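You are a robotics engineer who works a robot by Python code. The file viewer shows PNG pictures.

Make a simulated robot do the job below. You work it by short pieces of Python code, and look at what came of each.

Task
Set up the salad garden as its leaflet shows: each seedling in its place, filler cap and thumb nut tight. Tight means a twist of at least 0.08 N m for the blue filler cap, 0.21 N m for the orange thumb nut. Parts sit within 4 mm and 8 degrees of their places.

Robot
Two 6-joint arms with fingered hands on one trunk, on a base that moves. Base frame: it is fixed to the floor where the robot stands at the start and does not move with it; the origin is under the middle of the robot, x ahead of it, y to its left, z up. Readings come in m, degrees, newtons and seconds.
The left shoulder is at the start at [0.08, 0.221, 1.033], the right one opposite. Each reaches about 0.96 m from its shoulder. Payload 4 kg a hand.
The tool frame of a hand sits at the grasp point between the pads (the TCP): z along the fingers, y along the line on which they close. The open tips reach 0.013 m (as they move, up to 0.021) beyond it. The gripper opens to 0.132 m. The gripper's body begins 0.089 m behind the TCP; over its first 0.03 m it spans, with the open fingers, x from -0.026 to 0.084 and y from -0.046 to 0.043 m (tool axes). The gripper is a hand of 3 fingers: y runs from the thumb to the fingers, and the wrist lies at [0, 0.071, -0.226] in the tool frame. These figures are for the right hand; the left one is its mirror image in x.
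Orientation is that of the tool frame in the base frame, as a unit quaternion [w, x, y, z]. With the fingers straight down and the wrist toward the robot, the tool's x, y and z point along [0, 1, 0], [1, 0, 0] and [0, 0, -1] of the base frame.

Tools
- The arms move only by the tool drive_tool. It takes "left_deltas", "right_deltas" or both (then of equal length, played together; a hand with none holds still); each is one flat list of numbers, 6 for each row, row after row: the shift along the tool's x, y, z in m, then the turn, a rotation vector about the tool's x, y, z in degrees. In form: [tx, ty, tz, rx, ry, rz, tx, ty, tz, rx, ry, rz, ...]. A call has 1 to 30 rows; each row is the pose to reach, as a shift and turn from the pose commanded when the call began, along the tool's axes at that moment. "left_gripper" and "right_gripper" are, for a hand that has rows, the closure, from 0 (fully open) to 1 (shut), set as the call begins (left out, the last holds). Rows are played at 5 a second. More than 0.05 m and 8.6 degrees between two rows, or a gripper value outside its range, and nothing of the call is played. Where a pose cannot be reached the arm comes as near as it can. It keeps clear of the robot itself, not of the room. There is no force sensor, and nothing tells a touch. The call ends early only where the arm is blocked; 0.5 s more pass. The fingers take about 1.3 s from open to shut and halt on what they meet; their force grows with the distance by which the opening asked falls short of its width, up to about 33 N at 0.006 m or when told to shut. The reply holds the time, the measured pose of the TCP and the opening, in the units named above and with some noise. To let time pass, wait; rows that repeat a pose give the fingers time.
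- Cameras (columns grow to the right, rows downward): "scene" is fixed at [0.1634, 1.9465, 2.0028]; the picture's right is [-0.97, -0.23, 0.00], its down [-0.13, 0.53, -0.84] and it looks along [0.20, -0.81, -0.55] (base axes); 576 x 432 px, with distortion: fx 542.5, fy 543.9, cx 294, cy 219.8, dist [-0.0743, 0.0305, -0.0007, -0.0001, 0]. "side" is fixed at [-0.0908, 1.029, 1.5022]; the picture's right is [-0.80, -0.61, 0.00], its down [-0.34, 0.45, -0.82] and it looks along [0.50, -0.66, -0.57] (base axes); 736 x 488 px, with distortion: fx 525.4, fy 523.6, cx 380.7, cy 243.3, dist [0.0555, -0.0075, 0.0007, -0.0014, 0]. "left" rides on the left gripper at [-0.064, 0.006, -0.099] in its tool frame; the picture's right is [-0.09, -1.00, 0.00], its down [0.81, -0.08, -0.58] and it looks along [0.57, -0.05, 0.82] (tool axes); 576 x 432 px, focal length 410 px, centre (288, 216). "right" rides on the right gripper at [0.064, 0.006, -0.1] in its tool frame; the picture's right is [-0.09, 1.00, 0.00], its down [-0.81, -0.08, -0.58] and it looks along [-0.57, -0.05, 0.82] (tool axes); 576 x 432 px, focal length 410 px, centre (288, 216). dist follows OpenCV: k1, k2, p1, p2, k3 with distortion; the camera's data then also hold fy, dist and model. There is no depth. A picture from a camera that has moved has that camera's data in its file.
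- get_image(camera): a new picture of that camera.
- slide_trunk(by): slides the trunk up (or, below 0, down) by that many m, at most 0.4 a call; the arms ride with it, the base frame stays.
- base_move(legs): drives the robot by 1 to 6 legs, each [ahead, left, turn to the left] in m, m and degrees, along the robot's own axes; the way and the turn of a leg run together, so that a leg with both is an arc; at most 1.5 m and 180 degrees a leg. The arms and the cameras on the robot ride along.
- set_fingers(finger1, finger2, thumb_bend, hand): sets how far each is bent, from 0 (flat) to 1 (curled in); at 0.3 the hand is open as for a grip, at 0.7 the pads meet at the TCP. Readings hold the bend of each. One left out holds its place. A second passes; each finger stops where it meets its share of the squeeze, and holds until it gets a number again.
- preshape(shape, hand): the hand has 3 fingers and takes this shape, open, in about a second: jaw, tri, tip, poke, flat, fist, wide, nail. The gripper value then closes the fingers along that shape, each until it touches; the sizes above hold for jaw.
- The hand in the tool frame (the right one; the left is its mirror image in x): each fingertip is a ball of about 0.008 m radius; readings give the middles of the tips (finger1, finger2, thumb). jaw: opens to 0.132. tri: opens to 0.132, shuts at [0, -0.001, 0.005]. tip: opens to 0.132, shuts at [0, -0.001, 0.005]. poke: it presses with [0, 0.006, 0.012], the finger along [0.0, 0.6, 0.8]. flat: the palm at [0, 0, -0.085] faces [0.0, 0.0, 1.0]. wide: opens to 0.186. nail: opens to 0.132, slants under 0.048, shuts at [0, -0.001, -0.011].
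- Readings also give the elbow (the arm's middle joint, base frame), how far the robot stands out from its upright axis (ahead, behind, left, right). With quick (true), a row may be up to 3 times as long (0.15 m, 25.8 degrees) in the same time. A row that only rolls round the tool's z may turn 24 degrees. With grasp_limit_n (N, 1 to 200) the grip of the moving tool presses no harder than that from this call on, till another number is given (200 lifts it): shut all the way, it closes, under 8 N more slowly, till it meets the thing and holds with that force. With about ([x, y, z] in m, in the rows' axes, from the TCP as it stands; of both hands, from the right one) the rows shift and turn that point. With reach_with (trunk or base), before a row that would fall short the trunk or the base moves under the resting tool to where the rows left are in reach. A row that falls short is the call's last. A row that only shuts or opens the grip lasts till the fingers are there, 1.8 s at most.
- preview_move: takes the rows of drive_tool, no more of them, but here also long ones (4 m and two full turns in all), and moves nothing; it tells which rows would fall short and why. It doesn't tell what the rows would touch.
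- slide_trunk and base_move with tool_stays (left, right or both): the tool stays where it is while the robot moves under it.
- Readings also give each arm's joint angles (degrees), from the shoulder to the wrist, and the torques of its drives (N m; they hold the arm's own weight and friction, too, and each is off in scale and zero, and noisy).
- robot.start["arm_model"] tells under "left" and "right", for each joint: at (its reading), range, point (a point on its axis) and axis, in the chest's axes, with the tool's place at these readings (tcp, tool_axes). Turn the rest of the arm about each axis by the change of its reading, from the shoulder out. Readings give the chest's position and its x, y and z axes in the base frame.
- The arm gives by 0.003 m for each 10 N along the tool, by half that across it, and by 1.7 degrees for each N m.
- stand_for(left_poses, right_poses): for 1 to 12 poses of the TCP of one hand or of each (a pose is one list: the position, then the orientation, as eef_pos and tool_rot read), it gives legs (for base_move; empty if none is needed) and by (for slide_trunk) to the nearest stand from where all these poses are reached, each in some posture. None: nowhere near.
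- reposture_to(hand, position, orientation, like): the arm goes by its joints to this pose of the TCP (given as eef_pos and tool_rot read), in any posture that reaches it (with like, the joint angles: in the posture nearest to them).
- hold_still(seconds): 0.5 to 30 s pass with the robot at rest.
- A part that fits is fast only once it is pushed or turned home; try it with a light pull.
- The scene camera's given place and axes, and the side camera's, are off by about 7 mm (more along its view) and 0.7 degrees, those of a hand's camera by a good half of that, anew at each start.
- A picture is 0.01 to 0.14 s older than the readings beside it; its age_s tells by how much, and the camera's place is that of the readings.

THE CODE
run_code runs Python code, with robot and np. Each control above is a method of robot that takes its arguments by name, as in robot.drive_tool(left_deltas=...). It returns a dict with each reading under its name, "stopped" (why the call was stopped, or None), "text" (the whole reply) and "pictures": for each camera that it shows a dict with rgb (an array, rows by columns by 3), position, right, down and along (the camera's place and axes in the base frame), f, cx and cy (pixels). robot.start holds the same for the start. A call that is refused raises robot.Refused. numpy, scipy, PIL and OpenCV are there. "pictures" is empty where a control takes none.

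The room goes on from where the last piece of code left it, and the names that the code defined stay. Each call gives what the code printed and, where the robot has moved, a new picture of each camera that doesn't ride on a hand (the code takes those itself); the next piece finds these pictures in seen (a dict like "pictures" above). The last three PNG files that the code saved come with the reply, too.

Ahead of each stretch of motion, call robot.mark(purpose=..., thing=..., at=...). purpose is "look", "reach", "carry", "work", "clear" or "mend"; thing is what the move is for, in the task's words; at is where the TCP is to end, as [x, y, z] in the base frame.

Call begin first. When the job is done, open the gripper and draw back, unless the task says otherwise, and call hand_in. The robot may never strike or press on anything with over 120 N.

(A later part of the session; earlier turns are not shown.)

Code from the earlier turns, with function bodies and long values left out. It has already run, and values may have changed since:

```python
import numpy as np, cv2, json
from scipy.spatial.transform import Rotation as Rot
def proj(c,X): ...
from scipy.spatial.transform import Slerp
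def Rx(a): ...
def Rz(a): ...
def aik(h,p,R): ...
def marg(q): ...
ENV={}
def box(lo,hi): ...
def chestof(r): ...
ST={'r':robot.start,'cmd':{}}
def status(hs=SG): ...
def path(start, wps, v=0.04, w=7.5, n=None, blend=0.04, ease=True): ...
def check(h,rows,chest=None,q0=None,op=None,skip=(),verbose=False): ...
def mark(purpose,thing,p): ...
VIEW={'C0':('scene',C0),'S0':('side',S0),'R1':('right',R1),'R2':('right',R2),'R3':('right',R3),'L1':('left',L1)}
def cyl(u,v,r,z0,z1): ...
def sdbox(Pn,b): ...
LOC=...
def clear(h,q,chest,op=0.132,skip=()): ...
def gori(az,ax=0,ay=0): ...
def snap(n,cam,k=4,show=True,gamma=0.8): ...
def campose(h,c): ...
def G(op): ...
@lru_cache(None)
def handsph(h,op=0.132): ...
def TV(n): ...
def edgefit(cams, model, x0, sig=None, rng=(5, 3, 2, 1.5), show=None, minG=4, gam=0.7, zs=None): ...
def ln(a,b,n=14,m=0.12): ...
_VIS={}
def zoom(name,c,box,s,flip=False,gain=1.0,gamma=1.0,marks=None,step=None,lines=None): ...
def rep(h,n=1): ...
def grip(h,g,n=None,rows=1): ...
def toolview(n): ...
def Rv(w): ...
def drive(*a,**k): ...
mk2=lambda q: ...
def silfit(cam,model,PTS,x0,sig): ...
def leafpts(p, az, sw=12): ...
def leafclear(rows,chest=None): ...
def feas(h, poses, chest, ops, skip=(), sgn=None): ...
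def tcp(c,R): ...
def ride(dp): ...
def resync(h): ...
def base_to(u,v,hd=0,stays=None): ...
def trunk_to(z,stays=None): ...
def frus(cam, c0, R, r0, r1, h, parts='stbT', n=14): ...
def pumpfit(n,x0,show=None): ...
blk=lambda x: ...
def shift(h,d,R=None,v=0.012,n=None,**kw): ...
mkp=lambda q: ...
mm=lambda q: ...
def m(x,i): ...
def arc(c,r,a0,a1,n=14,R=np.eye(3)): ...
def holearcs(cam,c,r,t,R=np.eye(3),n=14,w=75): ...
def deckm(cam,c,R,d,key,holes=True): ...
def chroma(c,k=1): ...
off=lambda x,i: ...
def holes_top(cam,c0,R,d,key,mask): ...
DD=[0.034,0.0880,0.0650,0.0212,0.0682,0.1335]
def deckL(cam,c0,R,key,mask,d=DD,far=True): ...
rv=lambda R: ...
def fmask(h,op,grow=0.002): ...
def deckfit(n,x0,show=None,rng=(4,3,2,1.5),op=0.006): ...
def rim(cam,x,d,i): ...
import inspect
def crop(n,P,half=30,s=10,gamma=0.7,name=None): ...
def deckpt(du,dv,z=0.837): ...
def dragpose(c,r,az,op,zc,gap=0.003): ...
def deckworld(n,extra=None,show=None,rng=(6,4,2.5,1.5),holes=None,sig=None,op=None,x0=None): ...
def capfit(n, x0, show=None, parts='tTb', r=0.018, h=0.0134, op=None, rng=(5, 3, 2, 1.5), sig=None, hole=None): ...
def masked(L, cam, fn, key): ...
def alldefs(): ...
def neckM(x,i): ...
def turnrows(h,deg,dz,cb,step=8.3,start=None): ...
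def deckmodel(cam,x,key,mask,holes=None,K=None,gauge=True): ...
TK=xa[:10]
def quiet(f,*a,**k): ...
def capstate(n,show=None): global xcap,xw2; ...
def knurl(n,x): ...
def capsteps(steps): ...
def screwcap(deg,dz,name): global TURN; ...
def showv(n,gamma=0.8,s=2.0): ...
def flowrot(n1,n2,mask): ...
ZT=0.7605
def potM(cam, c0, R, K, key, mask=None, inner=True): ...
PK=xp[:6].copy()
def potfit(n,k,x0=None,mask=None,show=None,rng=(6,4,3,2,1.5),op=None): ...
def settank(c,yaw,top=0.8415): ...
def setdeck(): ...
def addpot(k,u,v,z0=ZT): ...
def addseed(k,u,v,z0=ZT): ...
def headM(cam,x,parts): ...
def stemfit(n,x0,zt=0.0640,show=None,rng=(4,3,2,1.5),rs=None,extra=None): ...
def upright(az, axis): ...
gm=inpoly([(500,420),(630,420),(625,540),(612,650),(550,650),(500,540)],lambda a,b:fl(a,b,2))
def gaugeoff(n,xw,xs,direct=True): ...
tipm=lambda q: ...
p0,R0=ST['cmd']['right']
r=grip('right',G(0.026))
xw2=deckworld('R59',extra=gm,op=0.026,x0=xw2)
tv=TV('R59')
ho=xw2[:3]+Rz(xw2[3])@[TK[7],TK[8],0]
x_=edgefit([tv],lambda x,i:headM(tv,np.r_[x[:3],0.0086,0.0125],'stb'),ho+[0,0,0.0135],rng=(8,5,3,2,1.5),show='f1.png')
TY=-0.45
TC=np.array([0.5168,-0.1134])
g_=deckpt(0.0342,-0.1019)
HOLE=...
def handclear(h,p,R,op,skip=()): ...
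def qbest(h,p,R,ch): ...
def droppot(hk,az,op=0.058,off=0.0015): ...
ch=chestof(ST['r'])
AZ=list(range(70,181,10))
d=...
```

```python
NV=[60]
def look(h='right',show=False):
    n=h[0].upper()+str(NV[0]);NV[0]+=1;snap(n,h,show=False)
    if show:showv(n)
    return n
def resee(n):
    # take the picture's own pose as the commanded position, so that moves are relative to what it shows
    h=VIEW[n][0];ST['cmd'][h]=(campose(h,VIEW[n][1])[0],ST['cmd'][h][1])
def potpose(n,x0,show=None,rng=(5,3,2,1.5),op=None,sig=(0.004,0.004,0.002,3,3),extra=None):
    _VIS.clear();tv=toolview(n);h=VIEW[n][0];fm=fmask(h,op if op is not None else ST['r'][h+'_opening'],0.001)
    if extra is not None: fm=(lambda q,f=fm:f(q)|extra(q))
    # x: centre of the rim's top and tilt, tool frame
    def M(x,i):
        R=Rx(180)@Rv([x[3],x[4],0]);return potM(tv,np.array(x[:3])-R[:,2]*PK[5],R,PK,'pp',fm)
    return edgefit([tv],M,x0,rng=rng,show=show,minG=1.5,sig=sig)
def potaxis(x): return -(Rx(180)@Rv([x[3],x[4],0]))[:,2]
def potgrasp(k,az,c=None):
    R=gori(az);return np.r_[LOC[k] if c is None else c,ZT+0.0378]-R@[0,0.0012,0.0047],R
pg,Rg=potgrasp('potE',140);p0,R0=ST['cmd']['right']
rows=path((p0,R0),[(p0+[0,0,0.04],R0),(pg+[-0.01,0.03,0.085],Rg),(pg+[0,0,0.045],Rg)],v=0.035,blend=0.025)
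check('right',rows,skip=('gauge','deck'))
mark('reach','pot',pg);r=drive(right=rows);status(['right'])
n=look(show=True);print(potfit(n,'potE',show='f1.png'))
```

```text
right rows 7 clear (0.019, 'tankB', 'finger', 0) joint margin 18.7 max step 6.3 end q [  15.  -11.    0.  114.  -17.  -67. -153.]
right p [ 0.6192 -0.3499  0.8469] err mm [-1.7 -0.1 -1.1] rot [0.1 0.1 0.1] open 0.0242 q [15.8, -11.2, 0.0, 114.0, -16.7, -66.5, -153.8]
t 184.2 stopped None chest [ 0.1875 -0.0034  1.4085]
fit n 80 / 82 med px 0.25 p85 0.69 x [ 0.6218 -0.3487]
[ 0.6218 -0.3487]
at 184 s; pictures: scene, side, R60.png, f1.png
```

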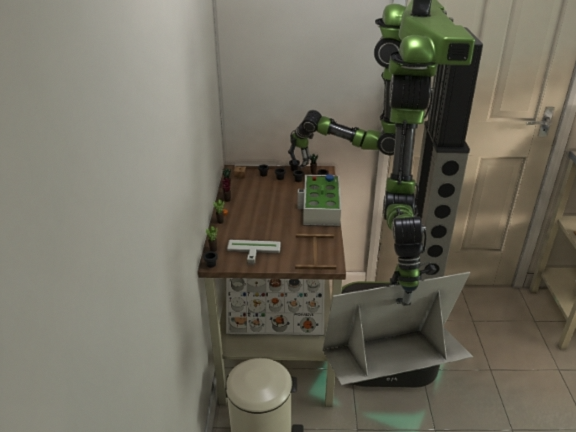

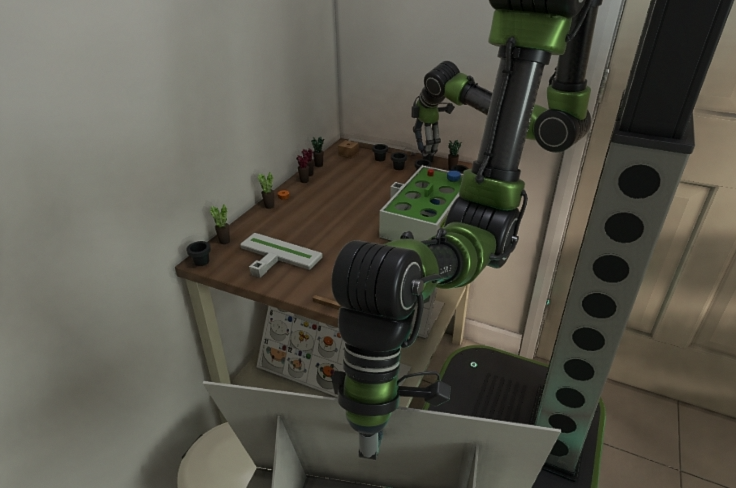

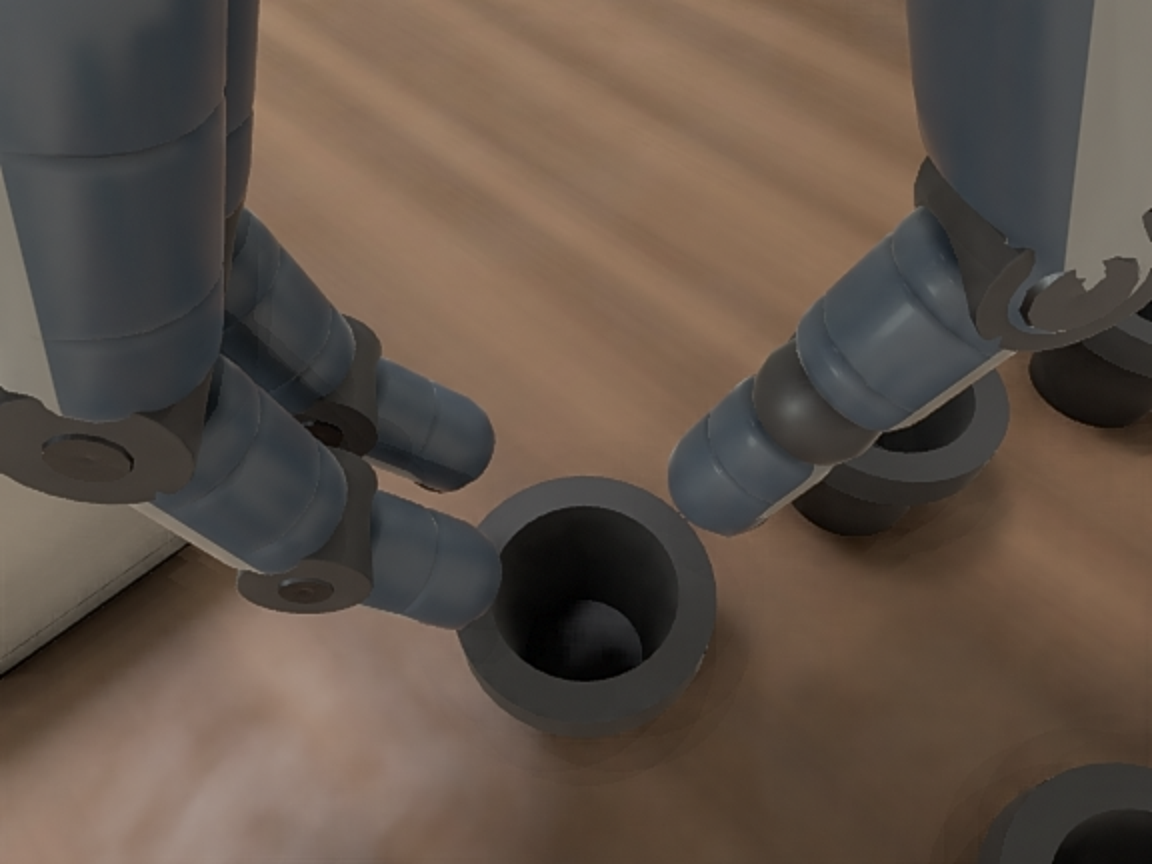

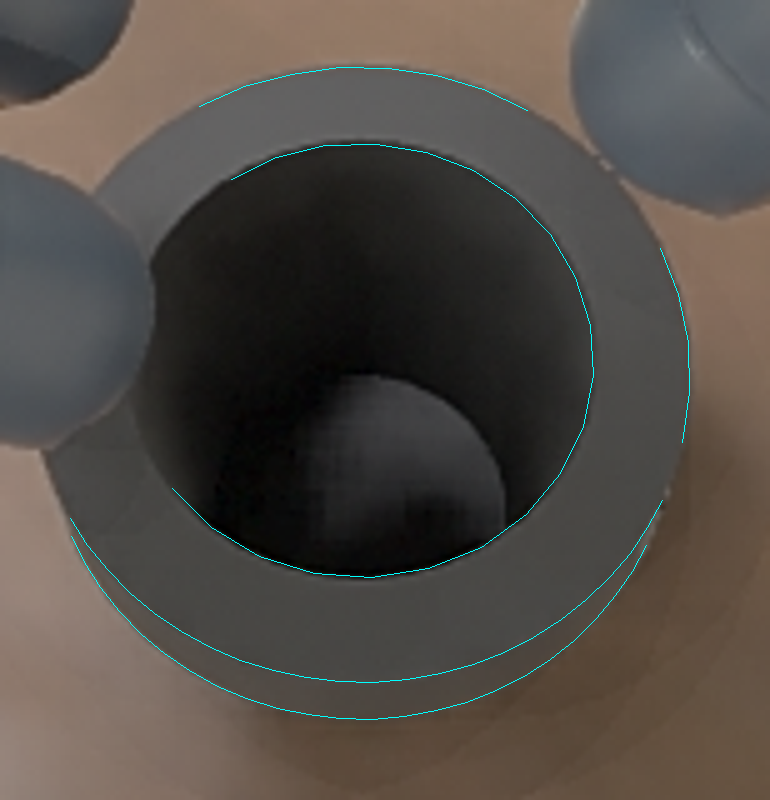

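```python
def potdown(k,az,n,op=0.066,N=8):
    c=quiet(potfit,n,k);LOC[k]=tuple(c);resee(n);pg,Rg=potgrasp(k,az,c)
    rows=path(ST['cmd']['right'],[(pg+[0,0,0.018],Rg),(pg,Rg)],v=0.018,blend=0.01)
    check('right',rows,op=op,skip=(k,k+'_b'));drive(right=rows,rg=G(op))
    n=look();x=potpose(n,[0,0.001,0.0005,0,0],sig=(0.004,0.004,0.002,0.5,0.5))
    if np.hypot(x[0],x[1]-0.001)>0.003 or abs(x[2]-0.0005)>0.003: showv(n);print('off centre');return None
    r=grip('right',1.0,N);ENV.pop(k);ENV.pop(k+'_b');n=look(show=True);return potpose(n,x,show='f1.png')
xpot=potdown('potE',140,n)
```

```text
right rows 4 clear (0.016, 'potB', 'finger', 3) joint margin 19.0 max step 2.6 end q [  15.  -11.    0.  106.  -18.  -60. -151.]
fit n 99 / 100 med px 0.21 p85 0.43 x [ 0.001   0.001  -0.001   0.079   0.0027]
opening 0.0449 tips [[0.0127, 0.0307, 0.0048], [-0.0124, 0.0311, 0.0051], [0.0009, -0.0301, 0.0035]]
fit n 84 / 84 med px 0.21 p85 0.47 x [ 0.0007  0.0018 -0.0018  1.0082  0.19  ]
at 187 s; pictures: scene, side, R62.png, f1.png
```

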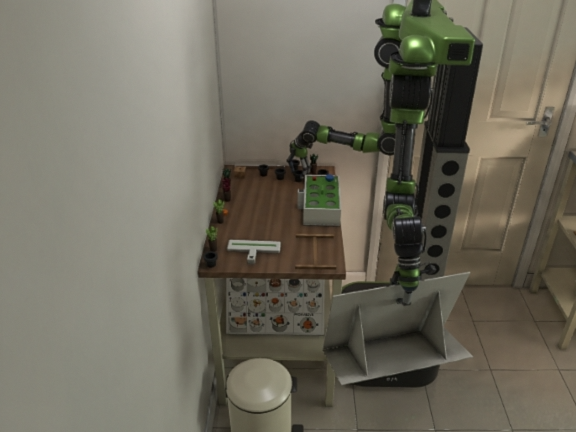

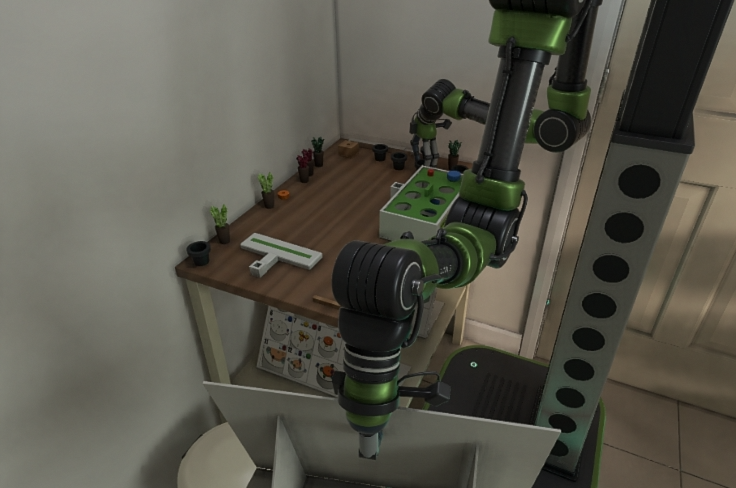

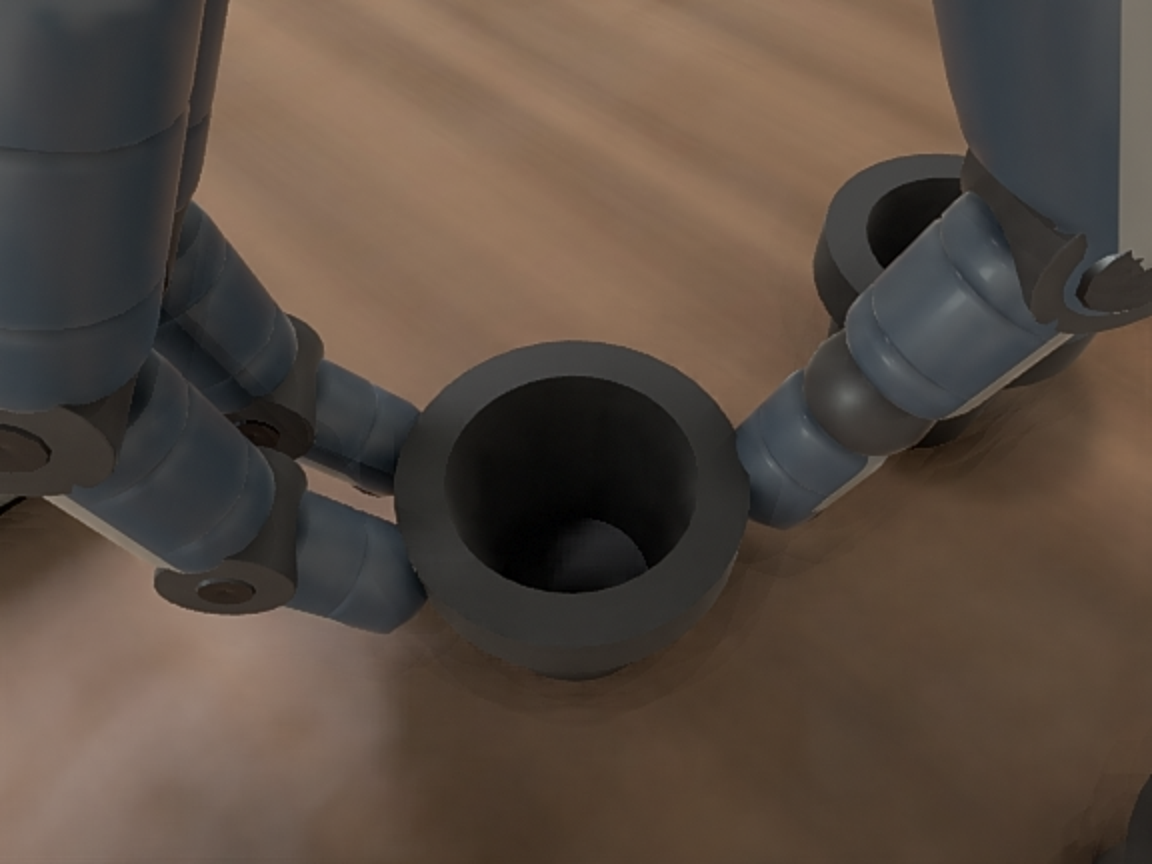

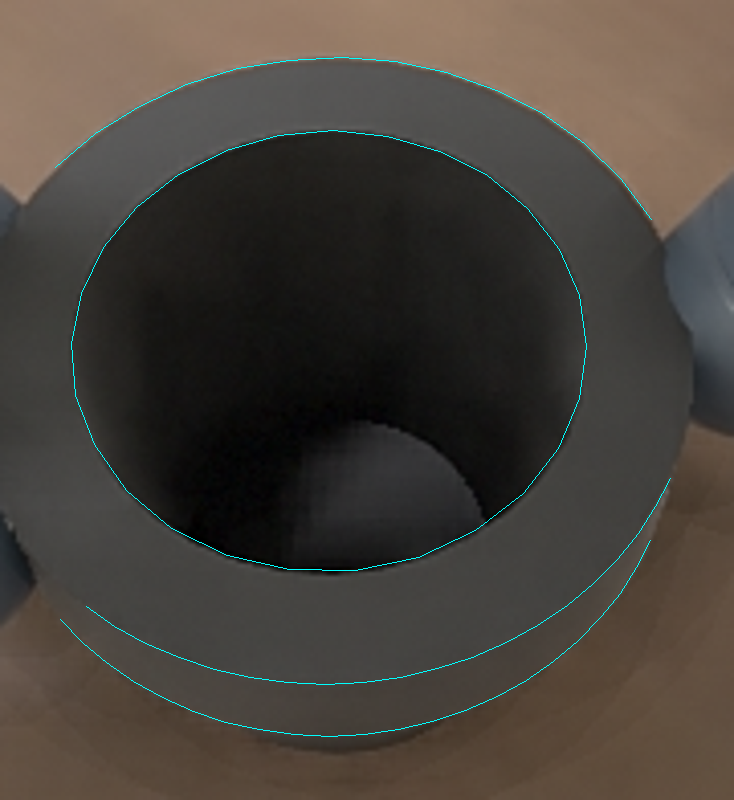

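```python
def heldclear(rows,P,skip=()):
    o=[]
    for (a,Ra),(b,Rb) in zip([ST['cmd']['right']]+rows[:-1],rows):
        for s in(0.5,1):
            W=P@Rb.T+a+(b-a)*s;o.append(min((round(float(sdbox(W,e).min()),3),k) for k,e in ENV.items() if k not in skip))
    print('held clear',min(o[2:]))
def potpts(x):
    R=Rx(180)@Rv([x[3],x[4],0]);return np.vstack([arc(np.array(x[:3])-R[:,2]*z,r_,0,360,16,R) for z,r_ in((0.01,0.026),(0.042,0.017),(0.042,0.008),(0.026,0.018))])
def potmask(n,x):
    tv=toolview(n);hull=cv2.convexHull(np.atleast_2d(proj(tv,np.vstack([potpts(x),arc(np.array(x[:3]),0.027,0,360,20)]))).astype(np.float32))
    return lambda q:np.array([cv2.pointPolygonTest(hull,(float(a),float(b)),True)>-3 for a,b in q])
PLACED={}
def placedmask(n):
    tv=TV(n);Hs=[]
    for k,b in ENV.items():
        if isinstance(b[0],str) and 0.44<b[1][0]<0.6 and -0.25<b[1][1]<0.03 and b[1][2]+b[3]>0.84:
            P=np.vstack([arc(b[1]+[0,0,s*b[3]],b[2],0,360,16) for s in(1,-1)])
            if ((P-tv['position'])@tv['along']).min()>0.01:Hs.append(cv2.convexHull(proj(tv,P).astype(np.float32)))
    return lambda q:np.array([any(cv2.pointPolygonTest(H,(float(a),float(b)),True)>-2 for H in Hs) for a,b in q])
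def potcarry(hk,az,x,via=(),zt=0.912):
    Rg=upright(az,potaxis(x));B=np.array(x[:3])+potaxis(x)*PK[5];ph=deckpt(*HOLE[hk],0.851)-Rg@B;p0,R0=ST['cmd']['right']
    d=ph-p0;d[2]=0;d/=np.linalg.norm(d);Rm=Slerp([0,1],Rot.from_matrix([R0,Rg]))
    w=list(via) or [(np.r_[p0[:2]+d[:2]*0.015,zt-0.015],Rm(0.25).as_matrix()),(np.r_[0.5*(p0[:2]+ph[:2]),zt+0.008],Rm(0.65).as_matrix()),(np.r_[ph[:2]-d[:2]*0.015,zt],Rm(0.95).as_matrix())]
    rows=path((p0,R0),w+[(ph,Rg)],v=0.042,blend=0.025)
    check('right',rows);heldclear(rows,potpts(x),('table',));return rows
def potover(hk,rows,x):
    global xw2
    mark('carry','pot',deckpt(*HOLE[hk],0.856));drive(right=rows);n=look(show=True)
    x=potpose(n,x,rng=(3,2,1.5));m1=potmask(n,x);m2=placedmask(n)
    xw2=deckworld(n,extra=lambda q:m1(q)|m2(q),x0=np.r_[TC,0.837,TY],show='f1.png',holes=[(i,k) for i in(0,1) for k in range(3) if 'BF'[i]+'LMR'[k] not in PLACED],sig=[0.003,0.003,0.001,0.5])
    p,R=campose('right',VIEW[n][1]);ho=xw2[:3]+Rz(xw2[3])@np.r_[HOLE[hk],0];top=p+R@x[:3];bot=top+R@potaxis(x)*PK[5]
    print('top-hole',((top-ho)*1000).round(1),'bottom-hole',((bot-ho)*1000).round(1));return n,x,ho,top,bot
rows=potcarry('BR',176,xpot)
n,xpot,ho,top,bot=potover('BR',rows,xpot)
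```

```text
right rows 9 clear (0.023, 'handle', 'finger', 8) joint margin 6.0 max step 7.3 end q [ -18.  -22.    0.  130.  -15.  -72. -157.]
held clear (0.014, 'deck')
fit n 81 / 84 med px 0.23 p85 0.43 x [ 0.0006  0.0016 -0.0017  0.5273  0.8369]
fit n 115 / 151 med px 0.31 p85 0.71 x [ 0.5168 -0.1136  0.8387 -0.7668]
top-hole [ 0.5  2.9 53.7] bottom-hole [ 0.2  3.2 11.9]
at 189 s; pictures: scene, side, R63.png, f1.png
```

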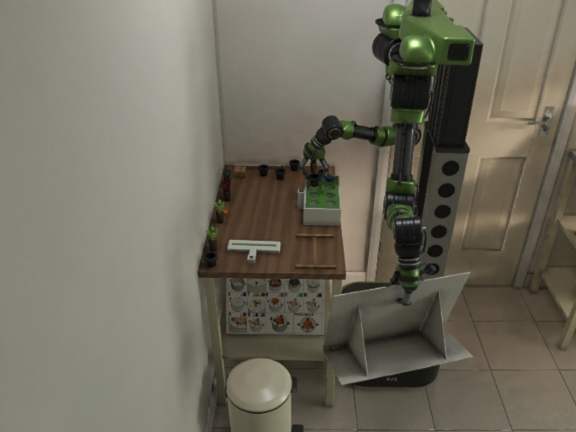

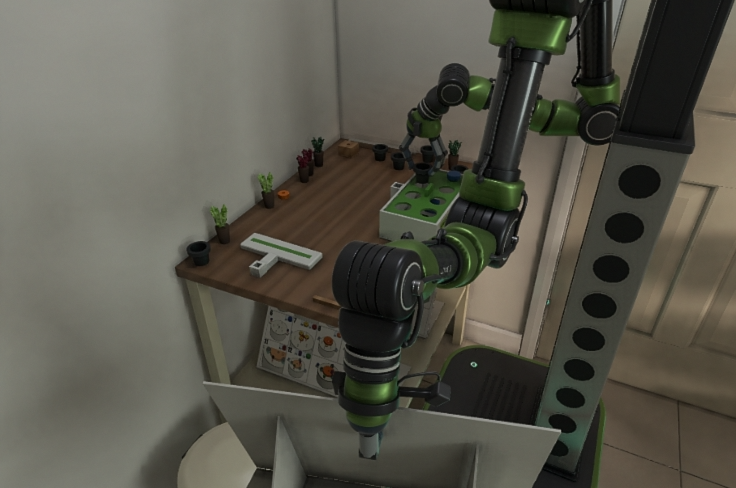

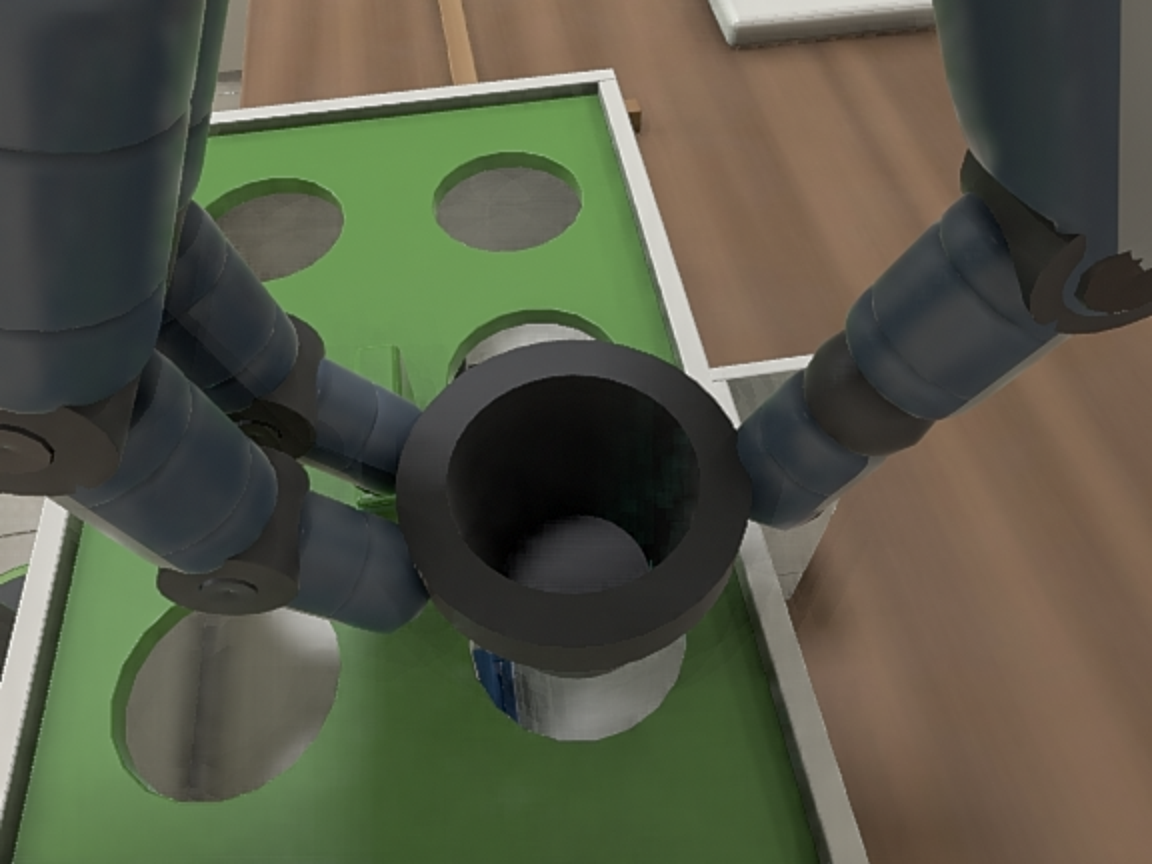

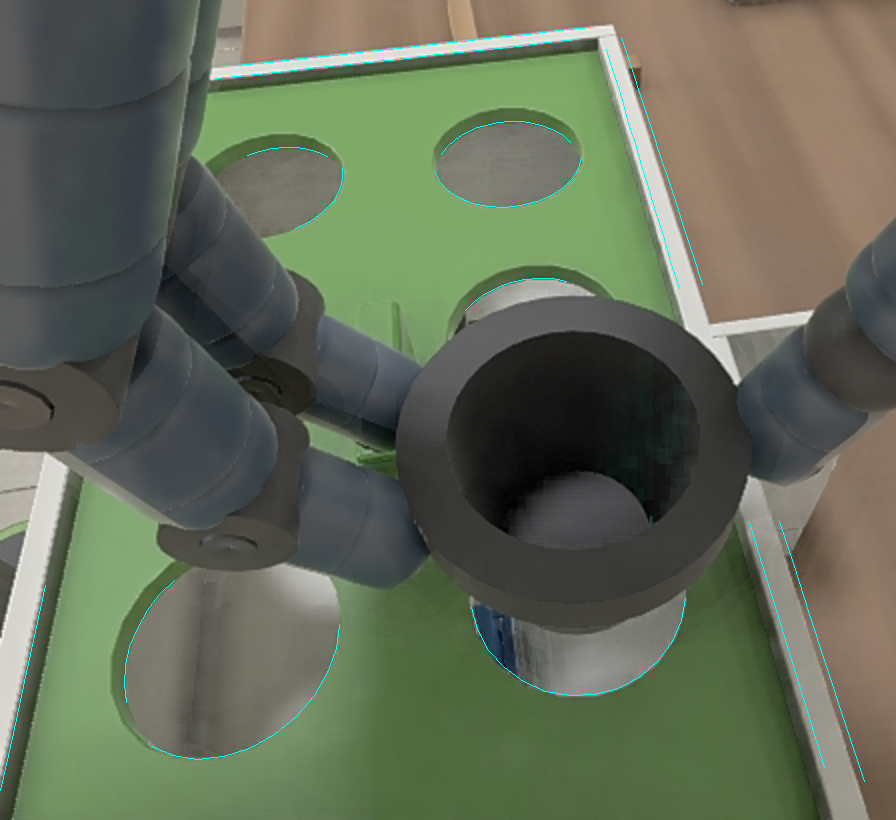

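```python
TK=np.r_[TK[:10],0.0]
def deckmodel(cam,x,key,mask,holes=None,K=None,gauge=False):
    K=TK if K is None else K
    c0=np.array(x[:3]);R=Rz(x[3]);L=[]
    for i,su in enumerate((1,-1)):
        for k in range(3):
            if holes is not None and (i,k) not in holes: continue
            L+=holearcs(cam,c0+R@[su*DD[0],DD[1]-k*DD[2],0],DD[3],0.0045,R,w=80)
    P=lambda a,b:c0+R@[K[0],K[1],K[2]]+R@Rz(K[10])@[a,b,0]
    for hu,hv in((K[3],K[4]),(K[5],K[6])):
        for s in(1,-1):
            L+=[ln(P(s*hu,-hv),P(s*hu,-0.02),12,0.06),ln(P(s*hu,0.02),P(s*hu,hv),12,0.06),ln(P(-hu,s*hv),P(hu,s*hv),14,0.06)]
    def mk(q): return mask(q)|(q[:,0]<3)|(q[:,0]>572)|(q[:,1]<3)|(q[:,1]>428)
    return masked(L,cam,mk,key)
names=['R56','R59','R63'];tvs=[TV(k) for k in names];_VIS.clear();m63=potmask('R63',xpot)
fms=[(lambda q,f=fmask('right',0.008,0.002),g=placedmask('R56'):f(q)|gm(q)|g(q)),(lambda q,f=fmask('right',0.026,0.002),g=placedmask('R59'):f(q)|g(q)),(lambda q,f=fmask('right',0.045,0.002):f(q)|m63(q))]
KK=lambda x:np.r_[x[0],x[1],TK[2:10],x[2]]
xa=edgefit(tvs,lambda x,i:deckmodel(tvs[i],x[3+4*i:7+4*i],'m%d'%i,fms[i],K=KK(x)),np.r_[-0.0006,-0.0004,0.2,np.tile([0.5168,-0.1135,0.837,-0.7],3)],rng=(4,3,2,1.5))
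TK=KK(xa);print(xa[3:].reshape(-1,4))
def potset(hk,n,x,ho,top,bot,op=0.058):
    p,R=campose('right',VIEW[n][1]);resee(n);R0=ST['cmd']['right'][1]
    d=np.r_[ho[:2]-0.5*(top[:2]+bot[:2]),0];pz=p+d+[0,0,0.837+0.010-top[2]]
    for dz in np.arange(0.001,0.03,0.0005):
        if handclear('right',pz+[0,0,dz],R0,op)[0]>=0.0012:break
    print('drop mm',round(dz*1000,1),handclear('right',pz+[0,0,dz],R0,op))
    rows=path(ST['cmd']['right'],[(p+d+[0,0,-0.008],R0),(pz+[0,0,dz],R0)],v=0.012,blend=0.004)
    drive(right=rows);status(['right']);n1=look();x1=potpose(n1,x,rng=(3,2,1.5))
    if np.abs(x1-x)[:3].max()>0.0025 or np.abs(x1-x)[3:].max()>4: showv(n1);print('pot moved in the hand');return
    mark('clear','pot',ST['cmd']['right'][0]+[0,0,0.04])
    drive(right=rep('right',1),rg=G(op));n2=look(show=True)
    p,R=campose('right',VIEW[n2][1]);c=deckpt(*HOLE[hk],0.847)
    x2=potpose(n2,np.r_[R.T@(c-p),x[3:]*0],show='f1.png',sig=(0.004,0.004,0.004,2,2),rng=(6,4,3,2,1.5));print('rim top - seat mm',((p+R@x2[:3]-c)*1000).round(1),'axis',np.degrees(R@potaxis(x2))[:2].round(1))
    PLACED[hk]=1;ENV['p'+hk]=cyl(c[0],c[1],0.026,0.837,0.847)
xw2=xa[-4:];ho=xw2[:3]+Rz(xw2[3])@np.r_[HOLE['BR'],0];print(((top-ho)*1000).round(1))
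TC=xa[3:].reshape(-1,4)[:,:2].mean(0);TY=xa[3:].reshape(-1,4)[:,3].mean()
def setdeck():
    c=deckpt(TK[0],TK[1]);settank((c[0]-0.0007,c[1]+0.0004),TY+TK[10])
    ENV['deck']=(deckpt(0,0,0.835),np.array([0.068,0.1335,0.002]),Rz(TY))
    ENV['handle']=(deckpt(0,0,0.847),np.array([0.005,0.0195,0.01]),Rz(TY))
    n=deckpt(-0.0318,-0.1012);ENV['neck']=cyl(n[0],n[1],0.018,0.837,0.856)
setdeck()
potset('BR',n,xpot,ho,top,bot)
```

```text
fit n 280 / 288 med px 0.18 p85 0.49 x [-0.0003  0.0006  0.1963  0.5161 -0.1145  0.837  -0.7598  0.5177 -0.1144  0.8366 -0.8935  0.5166 -0.1133  0.8381 -0.8065]
[[ 0.5161 -0.1145  0.837  -0.7598]
 [ 0.5177 -0.1144  0.8366 -0.8935]
 [ 0.5166 -0.1133  0.8381 -0.8065]]
[ 0.7  2.6 54.2]
drop mm 21.5 (0.0012, 'handle')
right p [ 0.5521 -0.1573  0.8662] err mm [ 0.3 -1.8 -0.6] rot [ 0.1 -0.  -0. ] open 0.0446 q [-17.9, -23.3, 0.0, 126.8, -15.0, -67.4, -156.4]
t 190.8 stopped None chest [ 0.187  -0.0031  1.4084]
fit n 78 / 84 med px 0.22 p85 0.54 x [ 0.0007  0.0016 -0.0018  0.5963  0.7167]
fit n 97 / 100 med px 0.28 p85 0.56 x [-0.0009  0.0009  0.0188  0.8731  0.572 ]
rim top - seat mm [1.2 1.  0.9] axis [-0.1  0.4]
at 192 s; pictures: scene, side, R65.png, f1.png
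```

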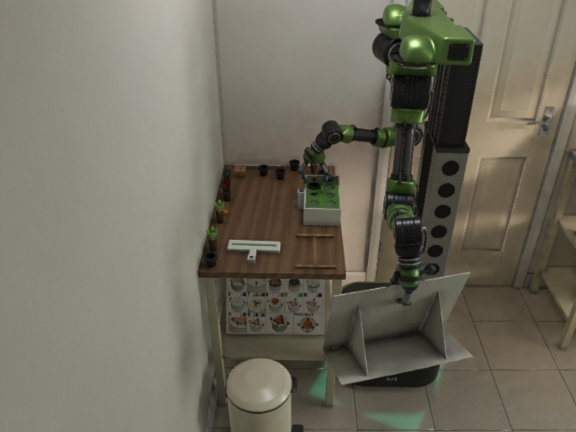

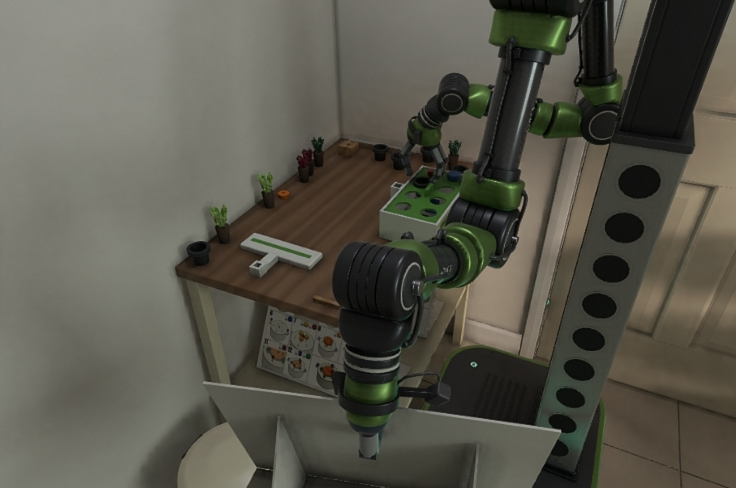

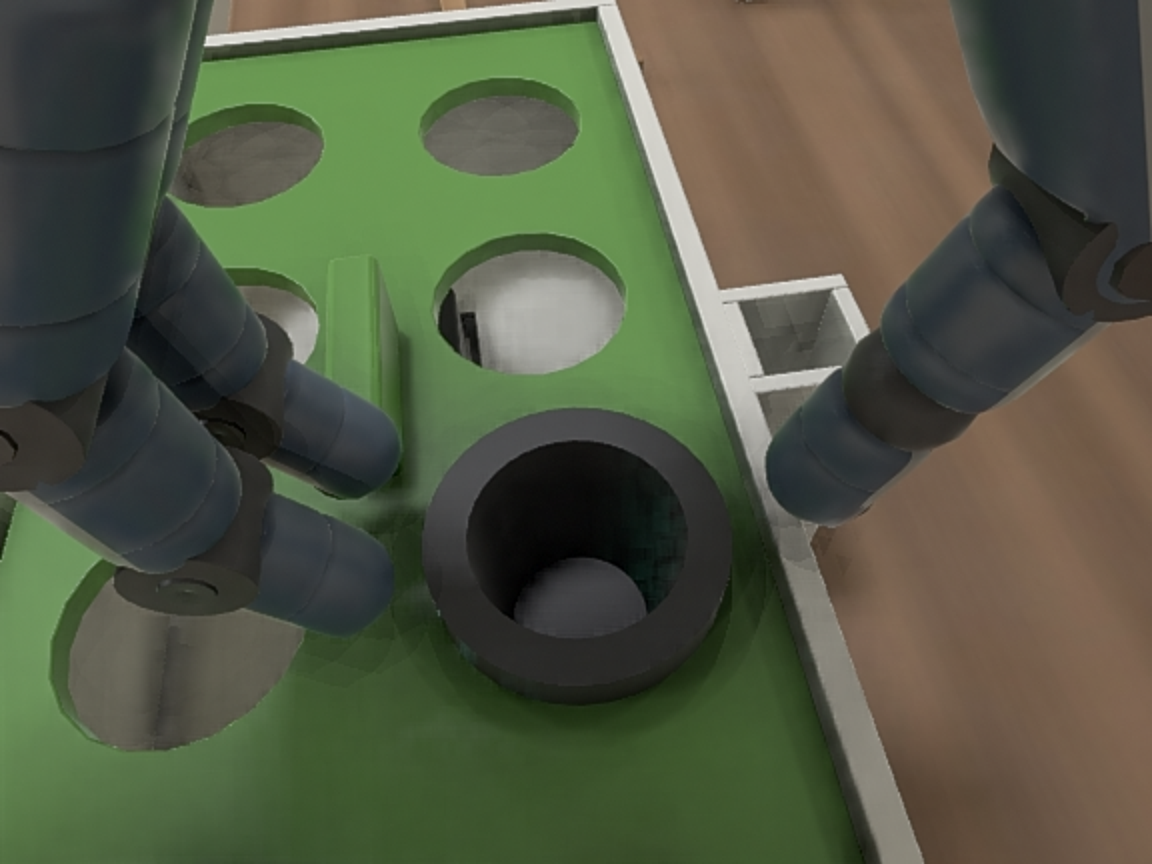

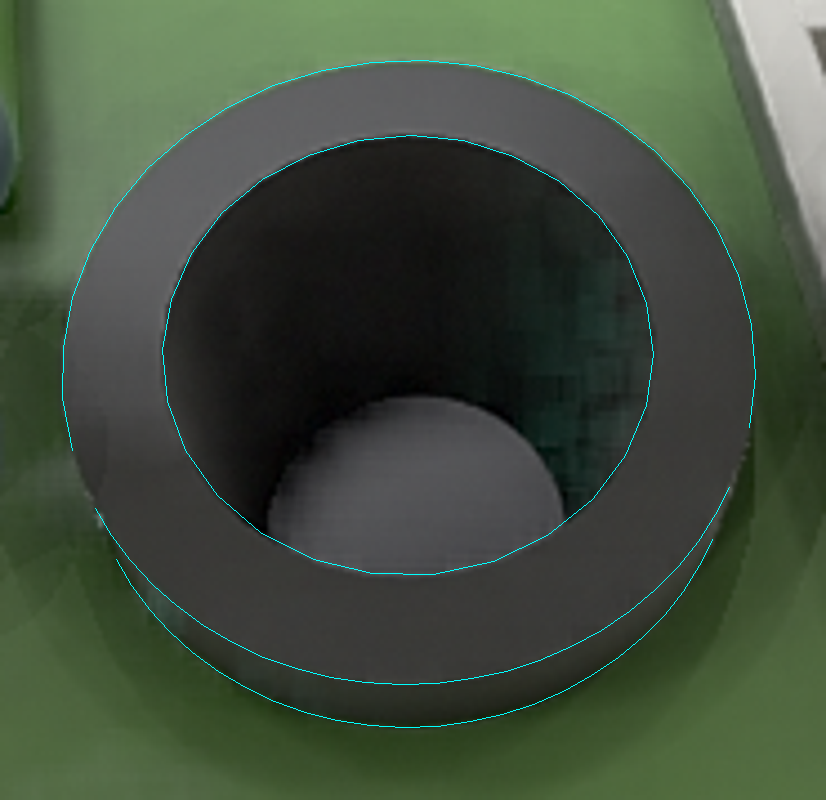

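```python
AZ=list(range(100,181,5));print(AZ)
for hk in ('FR','BM','BL','FL','FM'):
    o=[]
    for az in AZ:
        d,p=droppot(hk,az);q=qbest('right',p,gori(az),ch);q2=qbest('right',p+[0,0,0.05],gori(az),ch);o.append('%d/%d'%(d,min(marg(q),marg(q2))*(-1 if q[6]>0 else 1)))
    print(hk,o)
def potreach(k,az,via=None):
    pg,Rg=potgrasp(k,az);p0,R0=ST['cmd']['right'];Rm=Slerp([0,1],Rot.from_matrix([R0,Rg]));ph=pg+[0,0,0.045]
    d=ph-p0;d[2]=0;d/=np.linalg.norm(d)
    w=via or [(np.r_[p0[:2],0.892],R0),(np.r_[p0[:2]+(ph-p0)[:2]*0.45,0.895],Rm(0.55).as_matrix()),(np.r_[ph[:2]-d[:2]*0.015,0.868],Rm(0.95).as_matrix())]
    rows=path((p0,R0),w+[(ph,Rg)],v=0.042,blend=0.02);check('right',rows,skip=('deck',))
    mark('reach','pot',pg);drive(right=rows);n=look();c=potfit(n,k);print(k,c,'was',LOC[k]);return n
n=potreach('potB',130)
xpot=potdown('potB',130,n)
```

```text
[100, 105, 110, 115, 120, 125, 130, 135, 140, 145, 150, 155, 160, 165, 170, 175, 180]
FR ['22/-8', '21/-5', '19/-1', '12/2', '6/6', '7/9', '8/12', '8/11', '8/11', '8/10', '8/9', '8/9', '10/8', '12/7', '13/7', '13/6', '14/6']
BM ['14/-9', '13/-6', '12/-3', '9/0', '4/3', '4/6', '4/9', '6/12', '7/15', '8/18', '8/20', '21/18', '23/17', '24/16', '24/16', '24/15', '24/15']
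BL ['4/-13', '4/-10', '4/-7', '4/-4', '4/-1', '4/1', '4/4', '6/7', '7/10', '8/13', '8/16', '8/19', '8/22', '8/24', '8/23', '8/23', '8/22']
FL ['4/-18', '4/-16', '4/-13', '4/-10', '5/-7', '7/-5', '8/-2', '8/0', '8/4', '8/7', '8/10', '8/13', '8/17', '8/18', '8/18', '8/17', '8/16']
FM ['4/-13', '4/-10', '4/-7', '5/-4', '18/-3', '22/-1', '23/2', '24/5', '24/8', '24/11', '24/12', '24/11', '24/10', '24/10', '24/9', '24/9', '23/8']
right rows 9 clear (0.016, 'handle', 'finger', 0) joint margin 15.0 max step 6.8 end q [  13.    4.    0.   99.  -25.  -70. -141.]
fit n 99 / 100 med px 0.24 p85 0.5 x [ 0.7074 -0.3643]
potB [ 0.7074 -0.3643] was (0.706, -0.3645)
right rows 4 clear (0.012, 'potC', 'finger', 3) joint margin 31.6 max step 2.5 end q [  13.    3.    0.   91.  -26.  -64. -137.]
fit n 100 / 100 med px 0.21 p85 0.4 x [0.0012 0.0017 0.0011 0.0616 0.1772]
opening 0.0446 tips [[0.0117, 0.0304, 0.0053], [-0.0123, 0.0291, 0.0044], [0.0, -0.0298, 0.0042]]
fit n 85 / 85 med px 0.15 p85 0.39 x [0.0014 0.0016 0.0002 0.7482 0.6251]
at 198 s; pictures: scene, side, R68.png, f1.png
```

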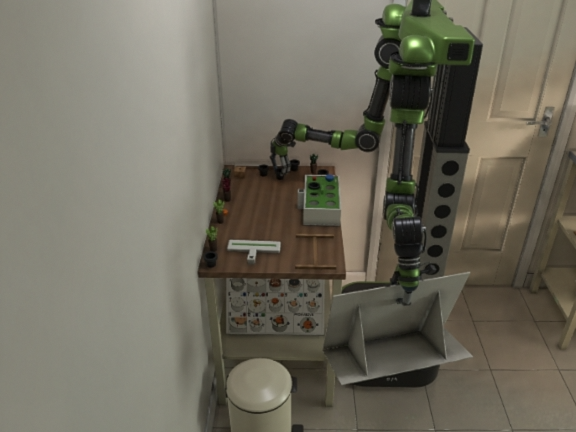

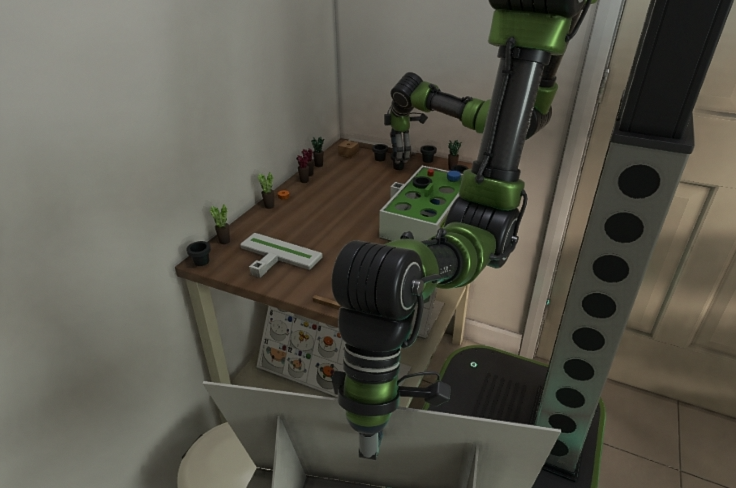

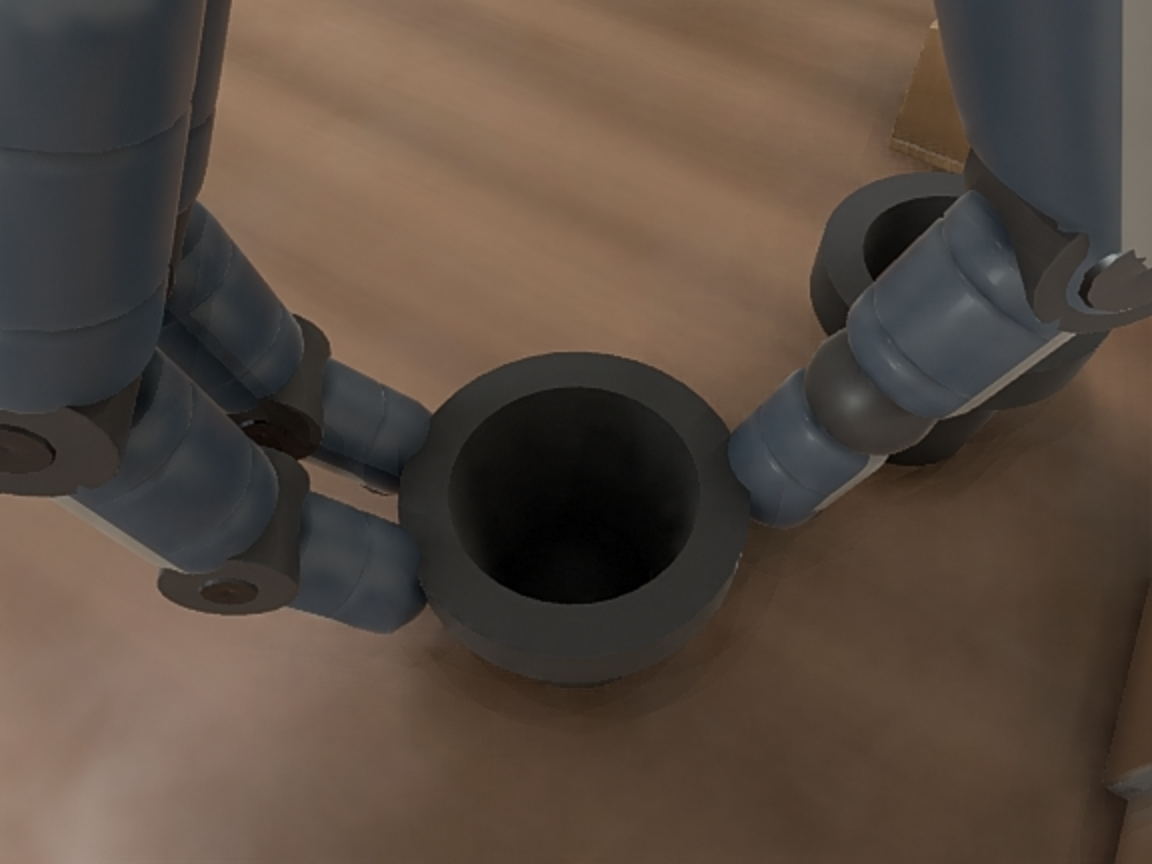

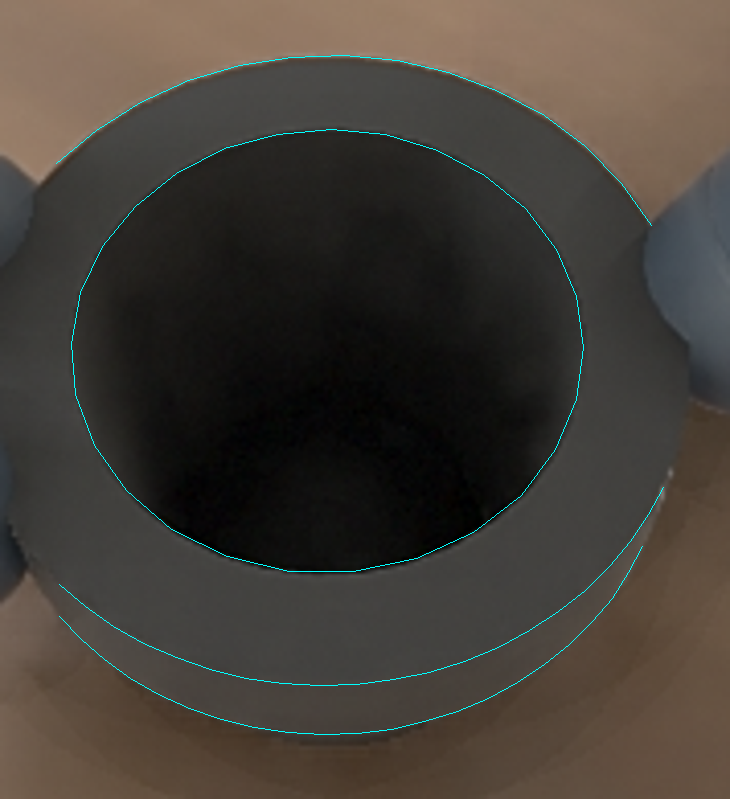

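```python
src=inspect.getsource(potset).replace("    rows=path(ST['cmd']['right'],[(p+d","    assert dz<0.0135 and np.linalg.norm(d)<0.006\n    rows=path(ST['cmd']['right'],[(p+d");exec(src);POTSET_SRC=src
rows=potcarry('FR',133,xpot)
n,xpot,ho,top,bot=potover('FR',rows,xpot)
potset('FR',n,xpot,ho,top,bot)
```

```text
right rows 11 clear (0.026, 'potC', 'finger', 0) joint margin 12.8 max step 9.0 end q [ -34.  -26.    0.  133.  -39.  -98. -107.]
held clear (0.014, 'deck')
fit n 83 / 85 med px 0.23 p85 0.48 x [0.0013 0.0016 0.0004 1.0425 0.8909]
fit n 117 / 124 med px 0.18 p85 0.43 x [ 0.5189 -0.114   0.8373 -0.9657]
top-hole [ 0.6 -0.6 55. ] bottom-hole [ 0.8 -0.6 13.3]
drop mm 6.5 (0.0014, 'tankF')
right p [ 0.4843 -0.1548  0.8549] err mm [-1.9  1.   1. ] rot [ 0.   0.3 -0.2] open 0.0435 q [-34.3, -26.6, 0.0, 126.7, -38.8, -93.2, -103.0]
t 202.7 stopped None chest [ 0.1874 -0.0022  1.4097]
fit n 82 / 85 med px 0.27 p85 0.65 x [0.0013 0.0011 0.0006 0.3262 0.5552]
fit n 94 / 100 med px 0.24 p85 0.52 x [0.0016 0.0013 0.0061 1.0956 0.9563]
rim top - seat mm [ 0.8 -0.2  1. ] axis [0.3 0. ]
at 204 s; pictures: scene, side, R69.png, R71.png, f1.png
```

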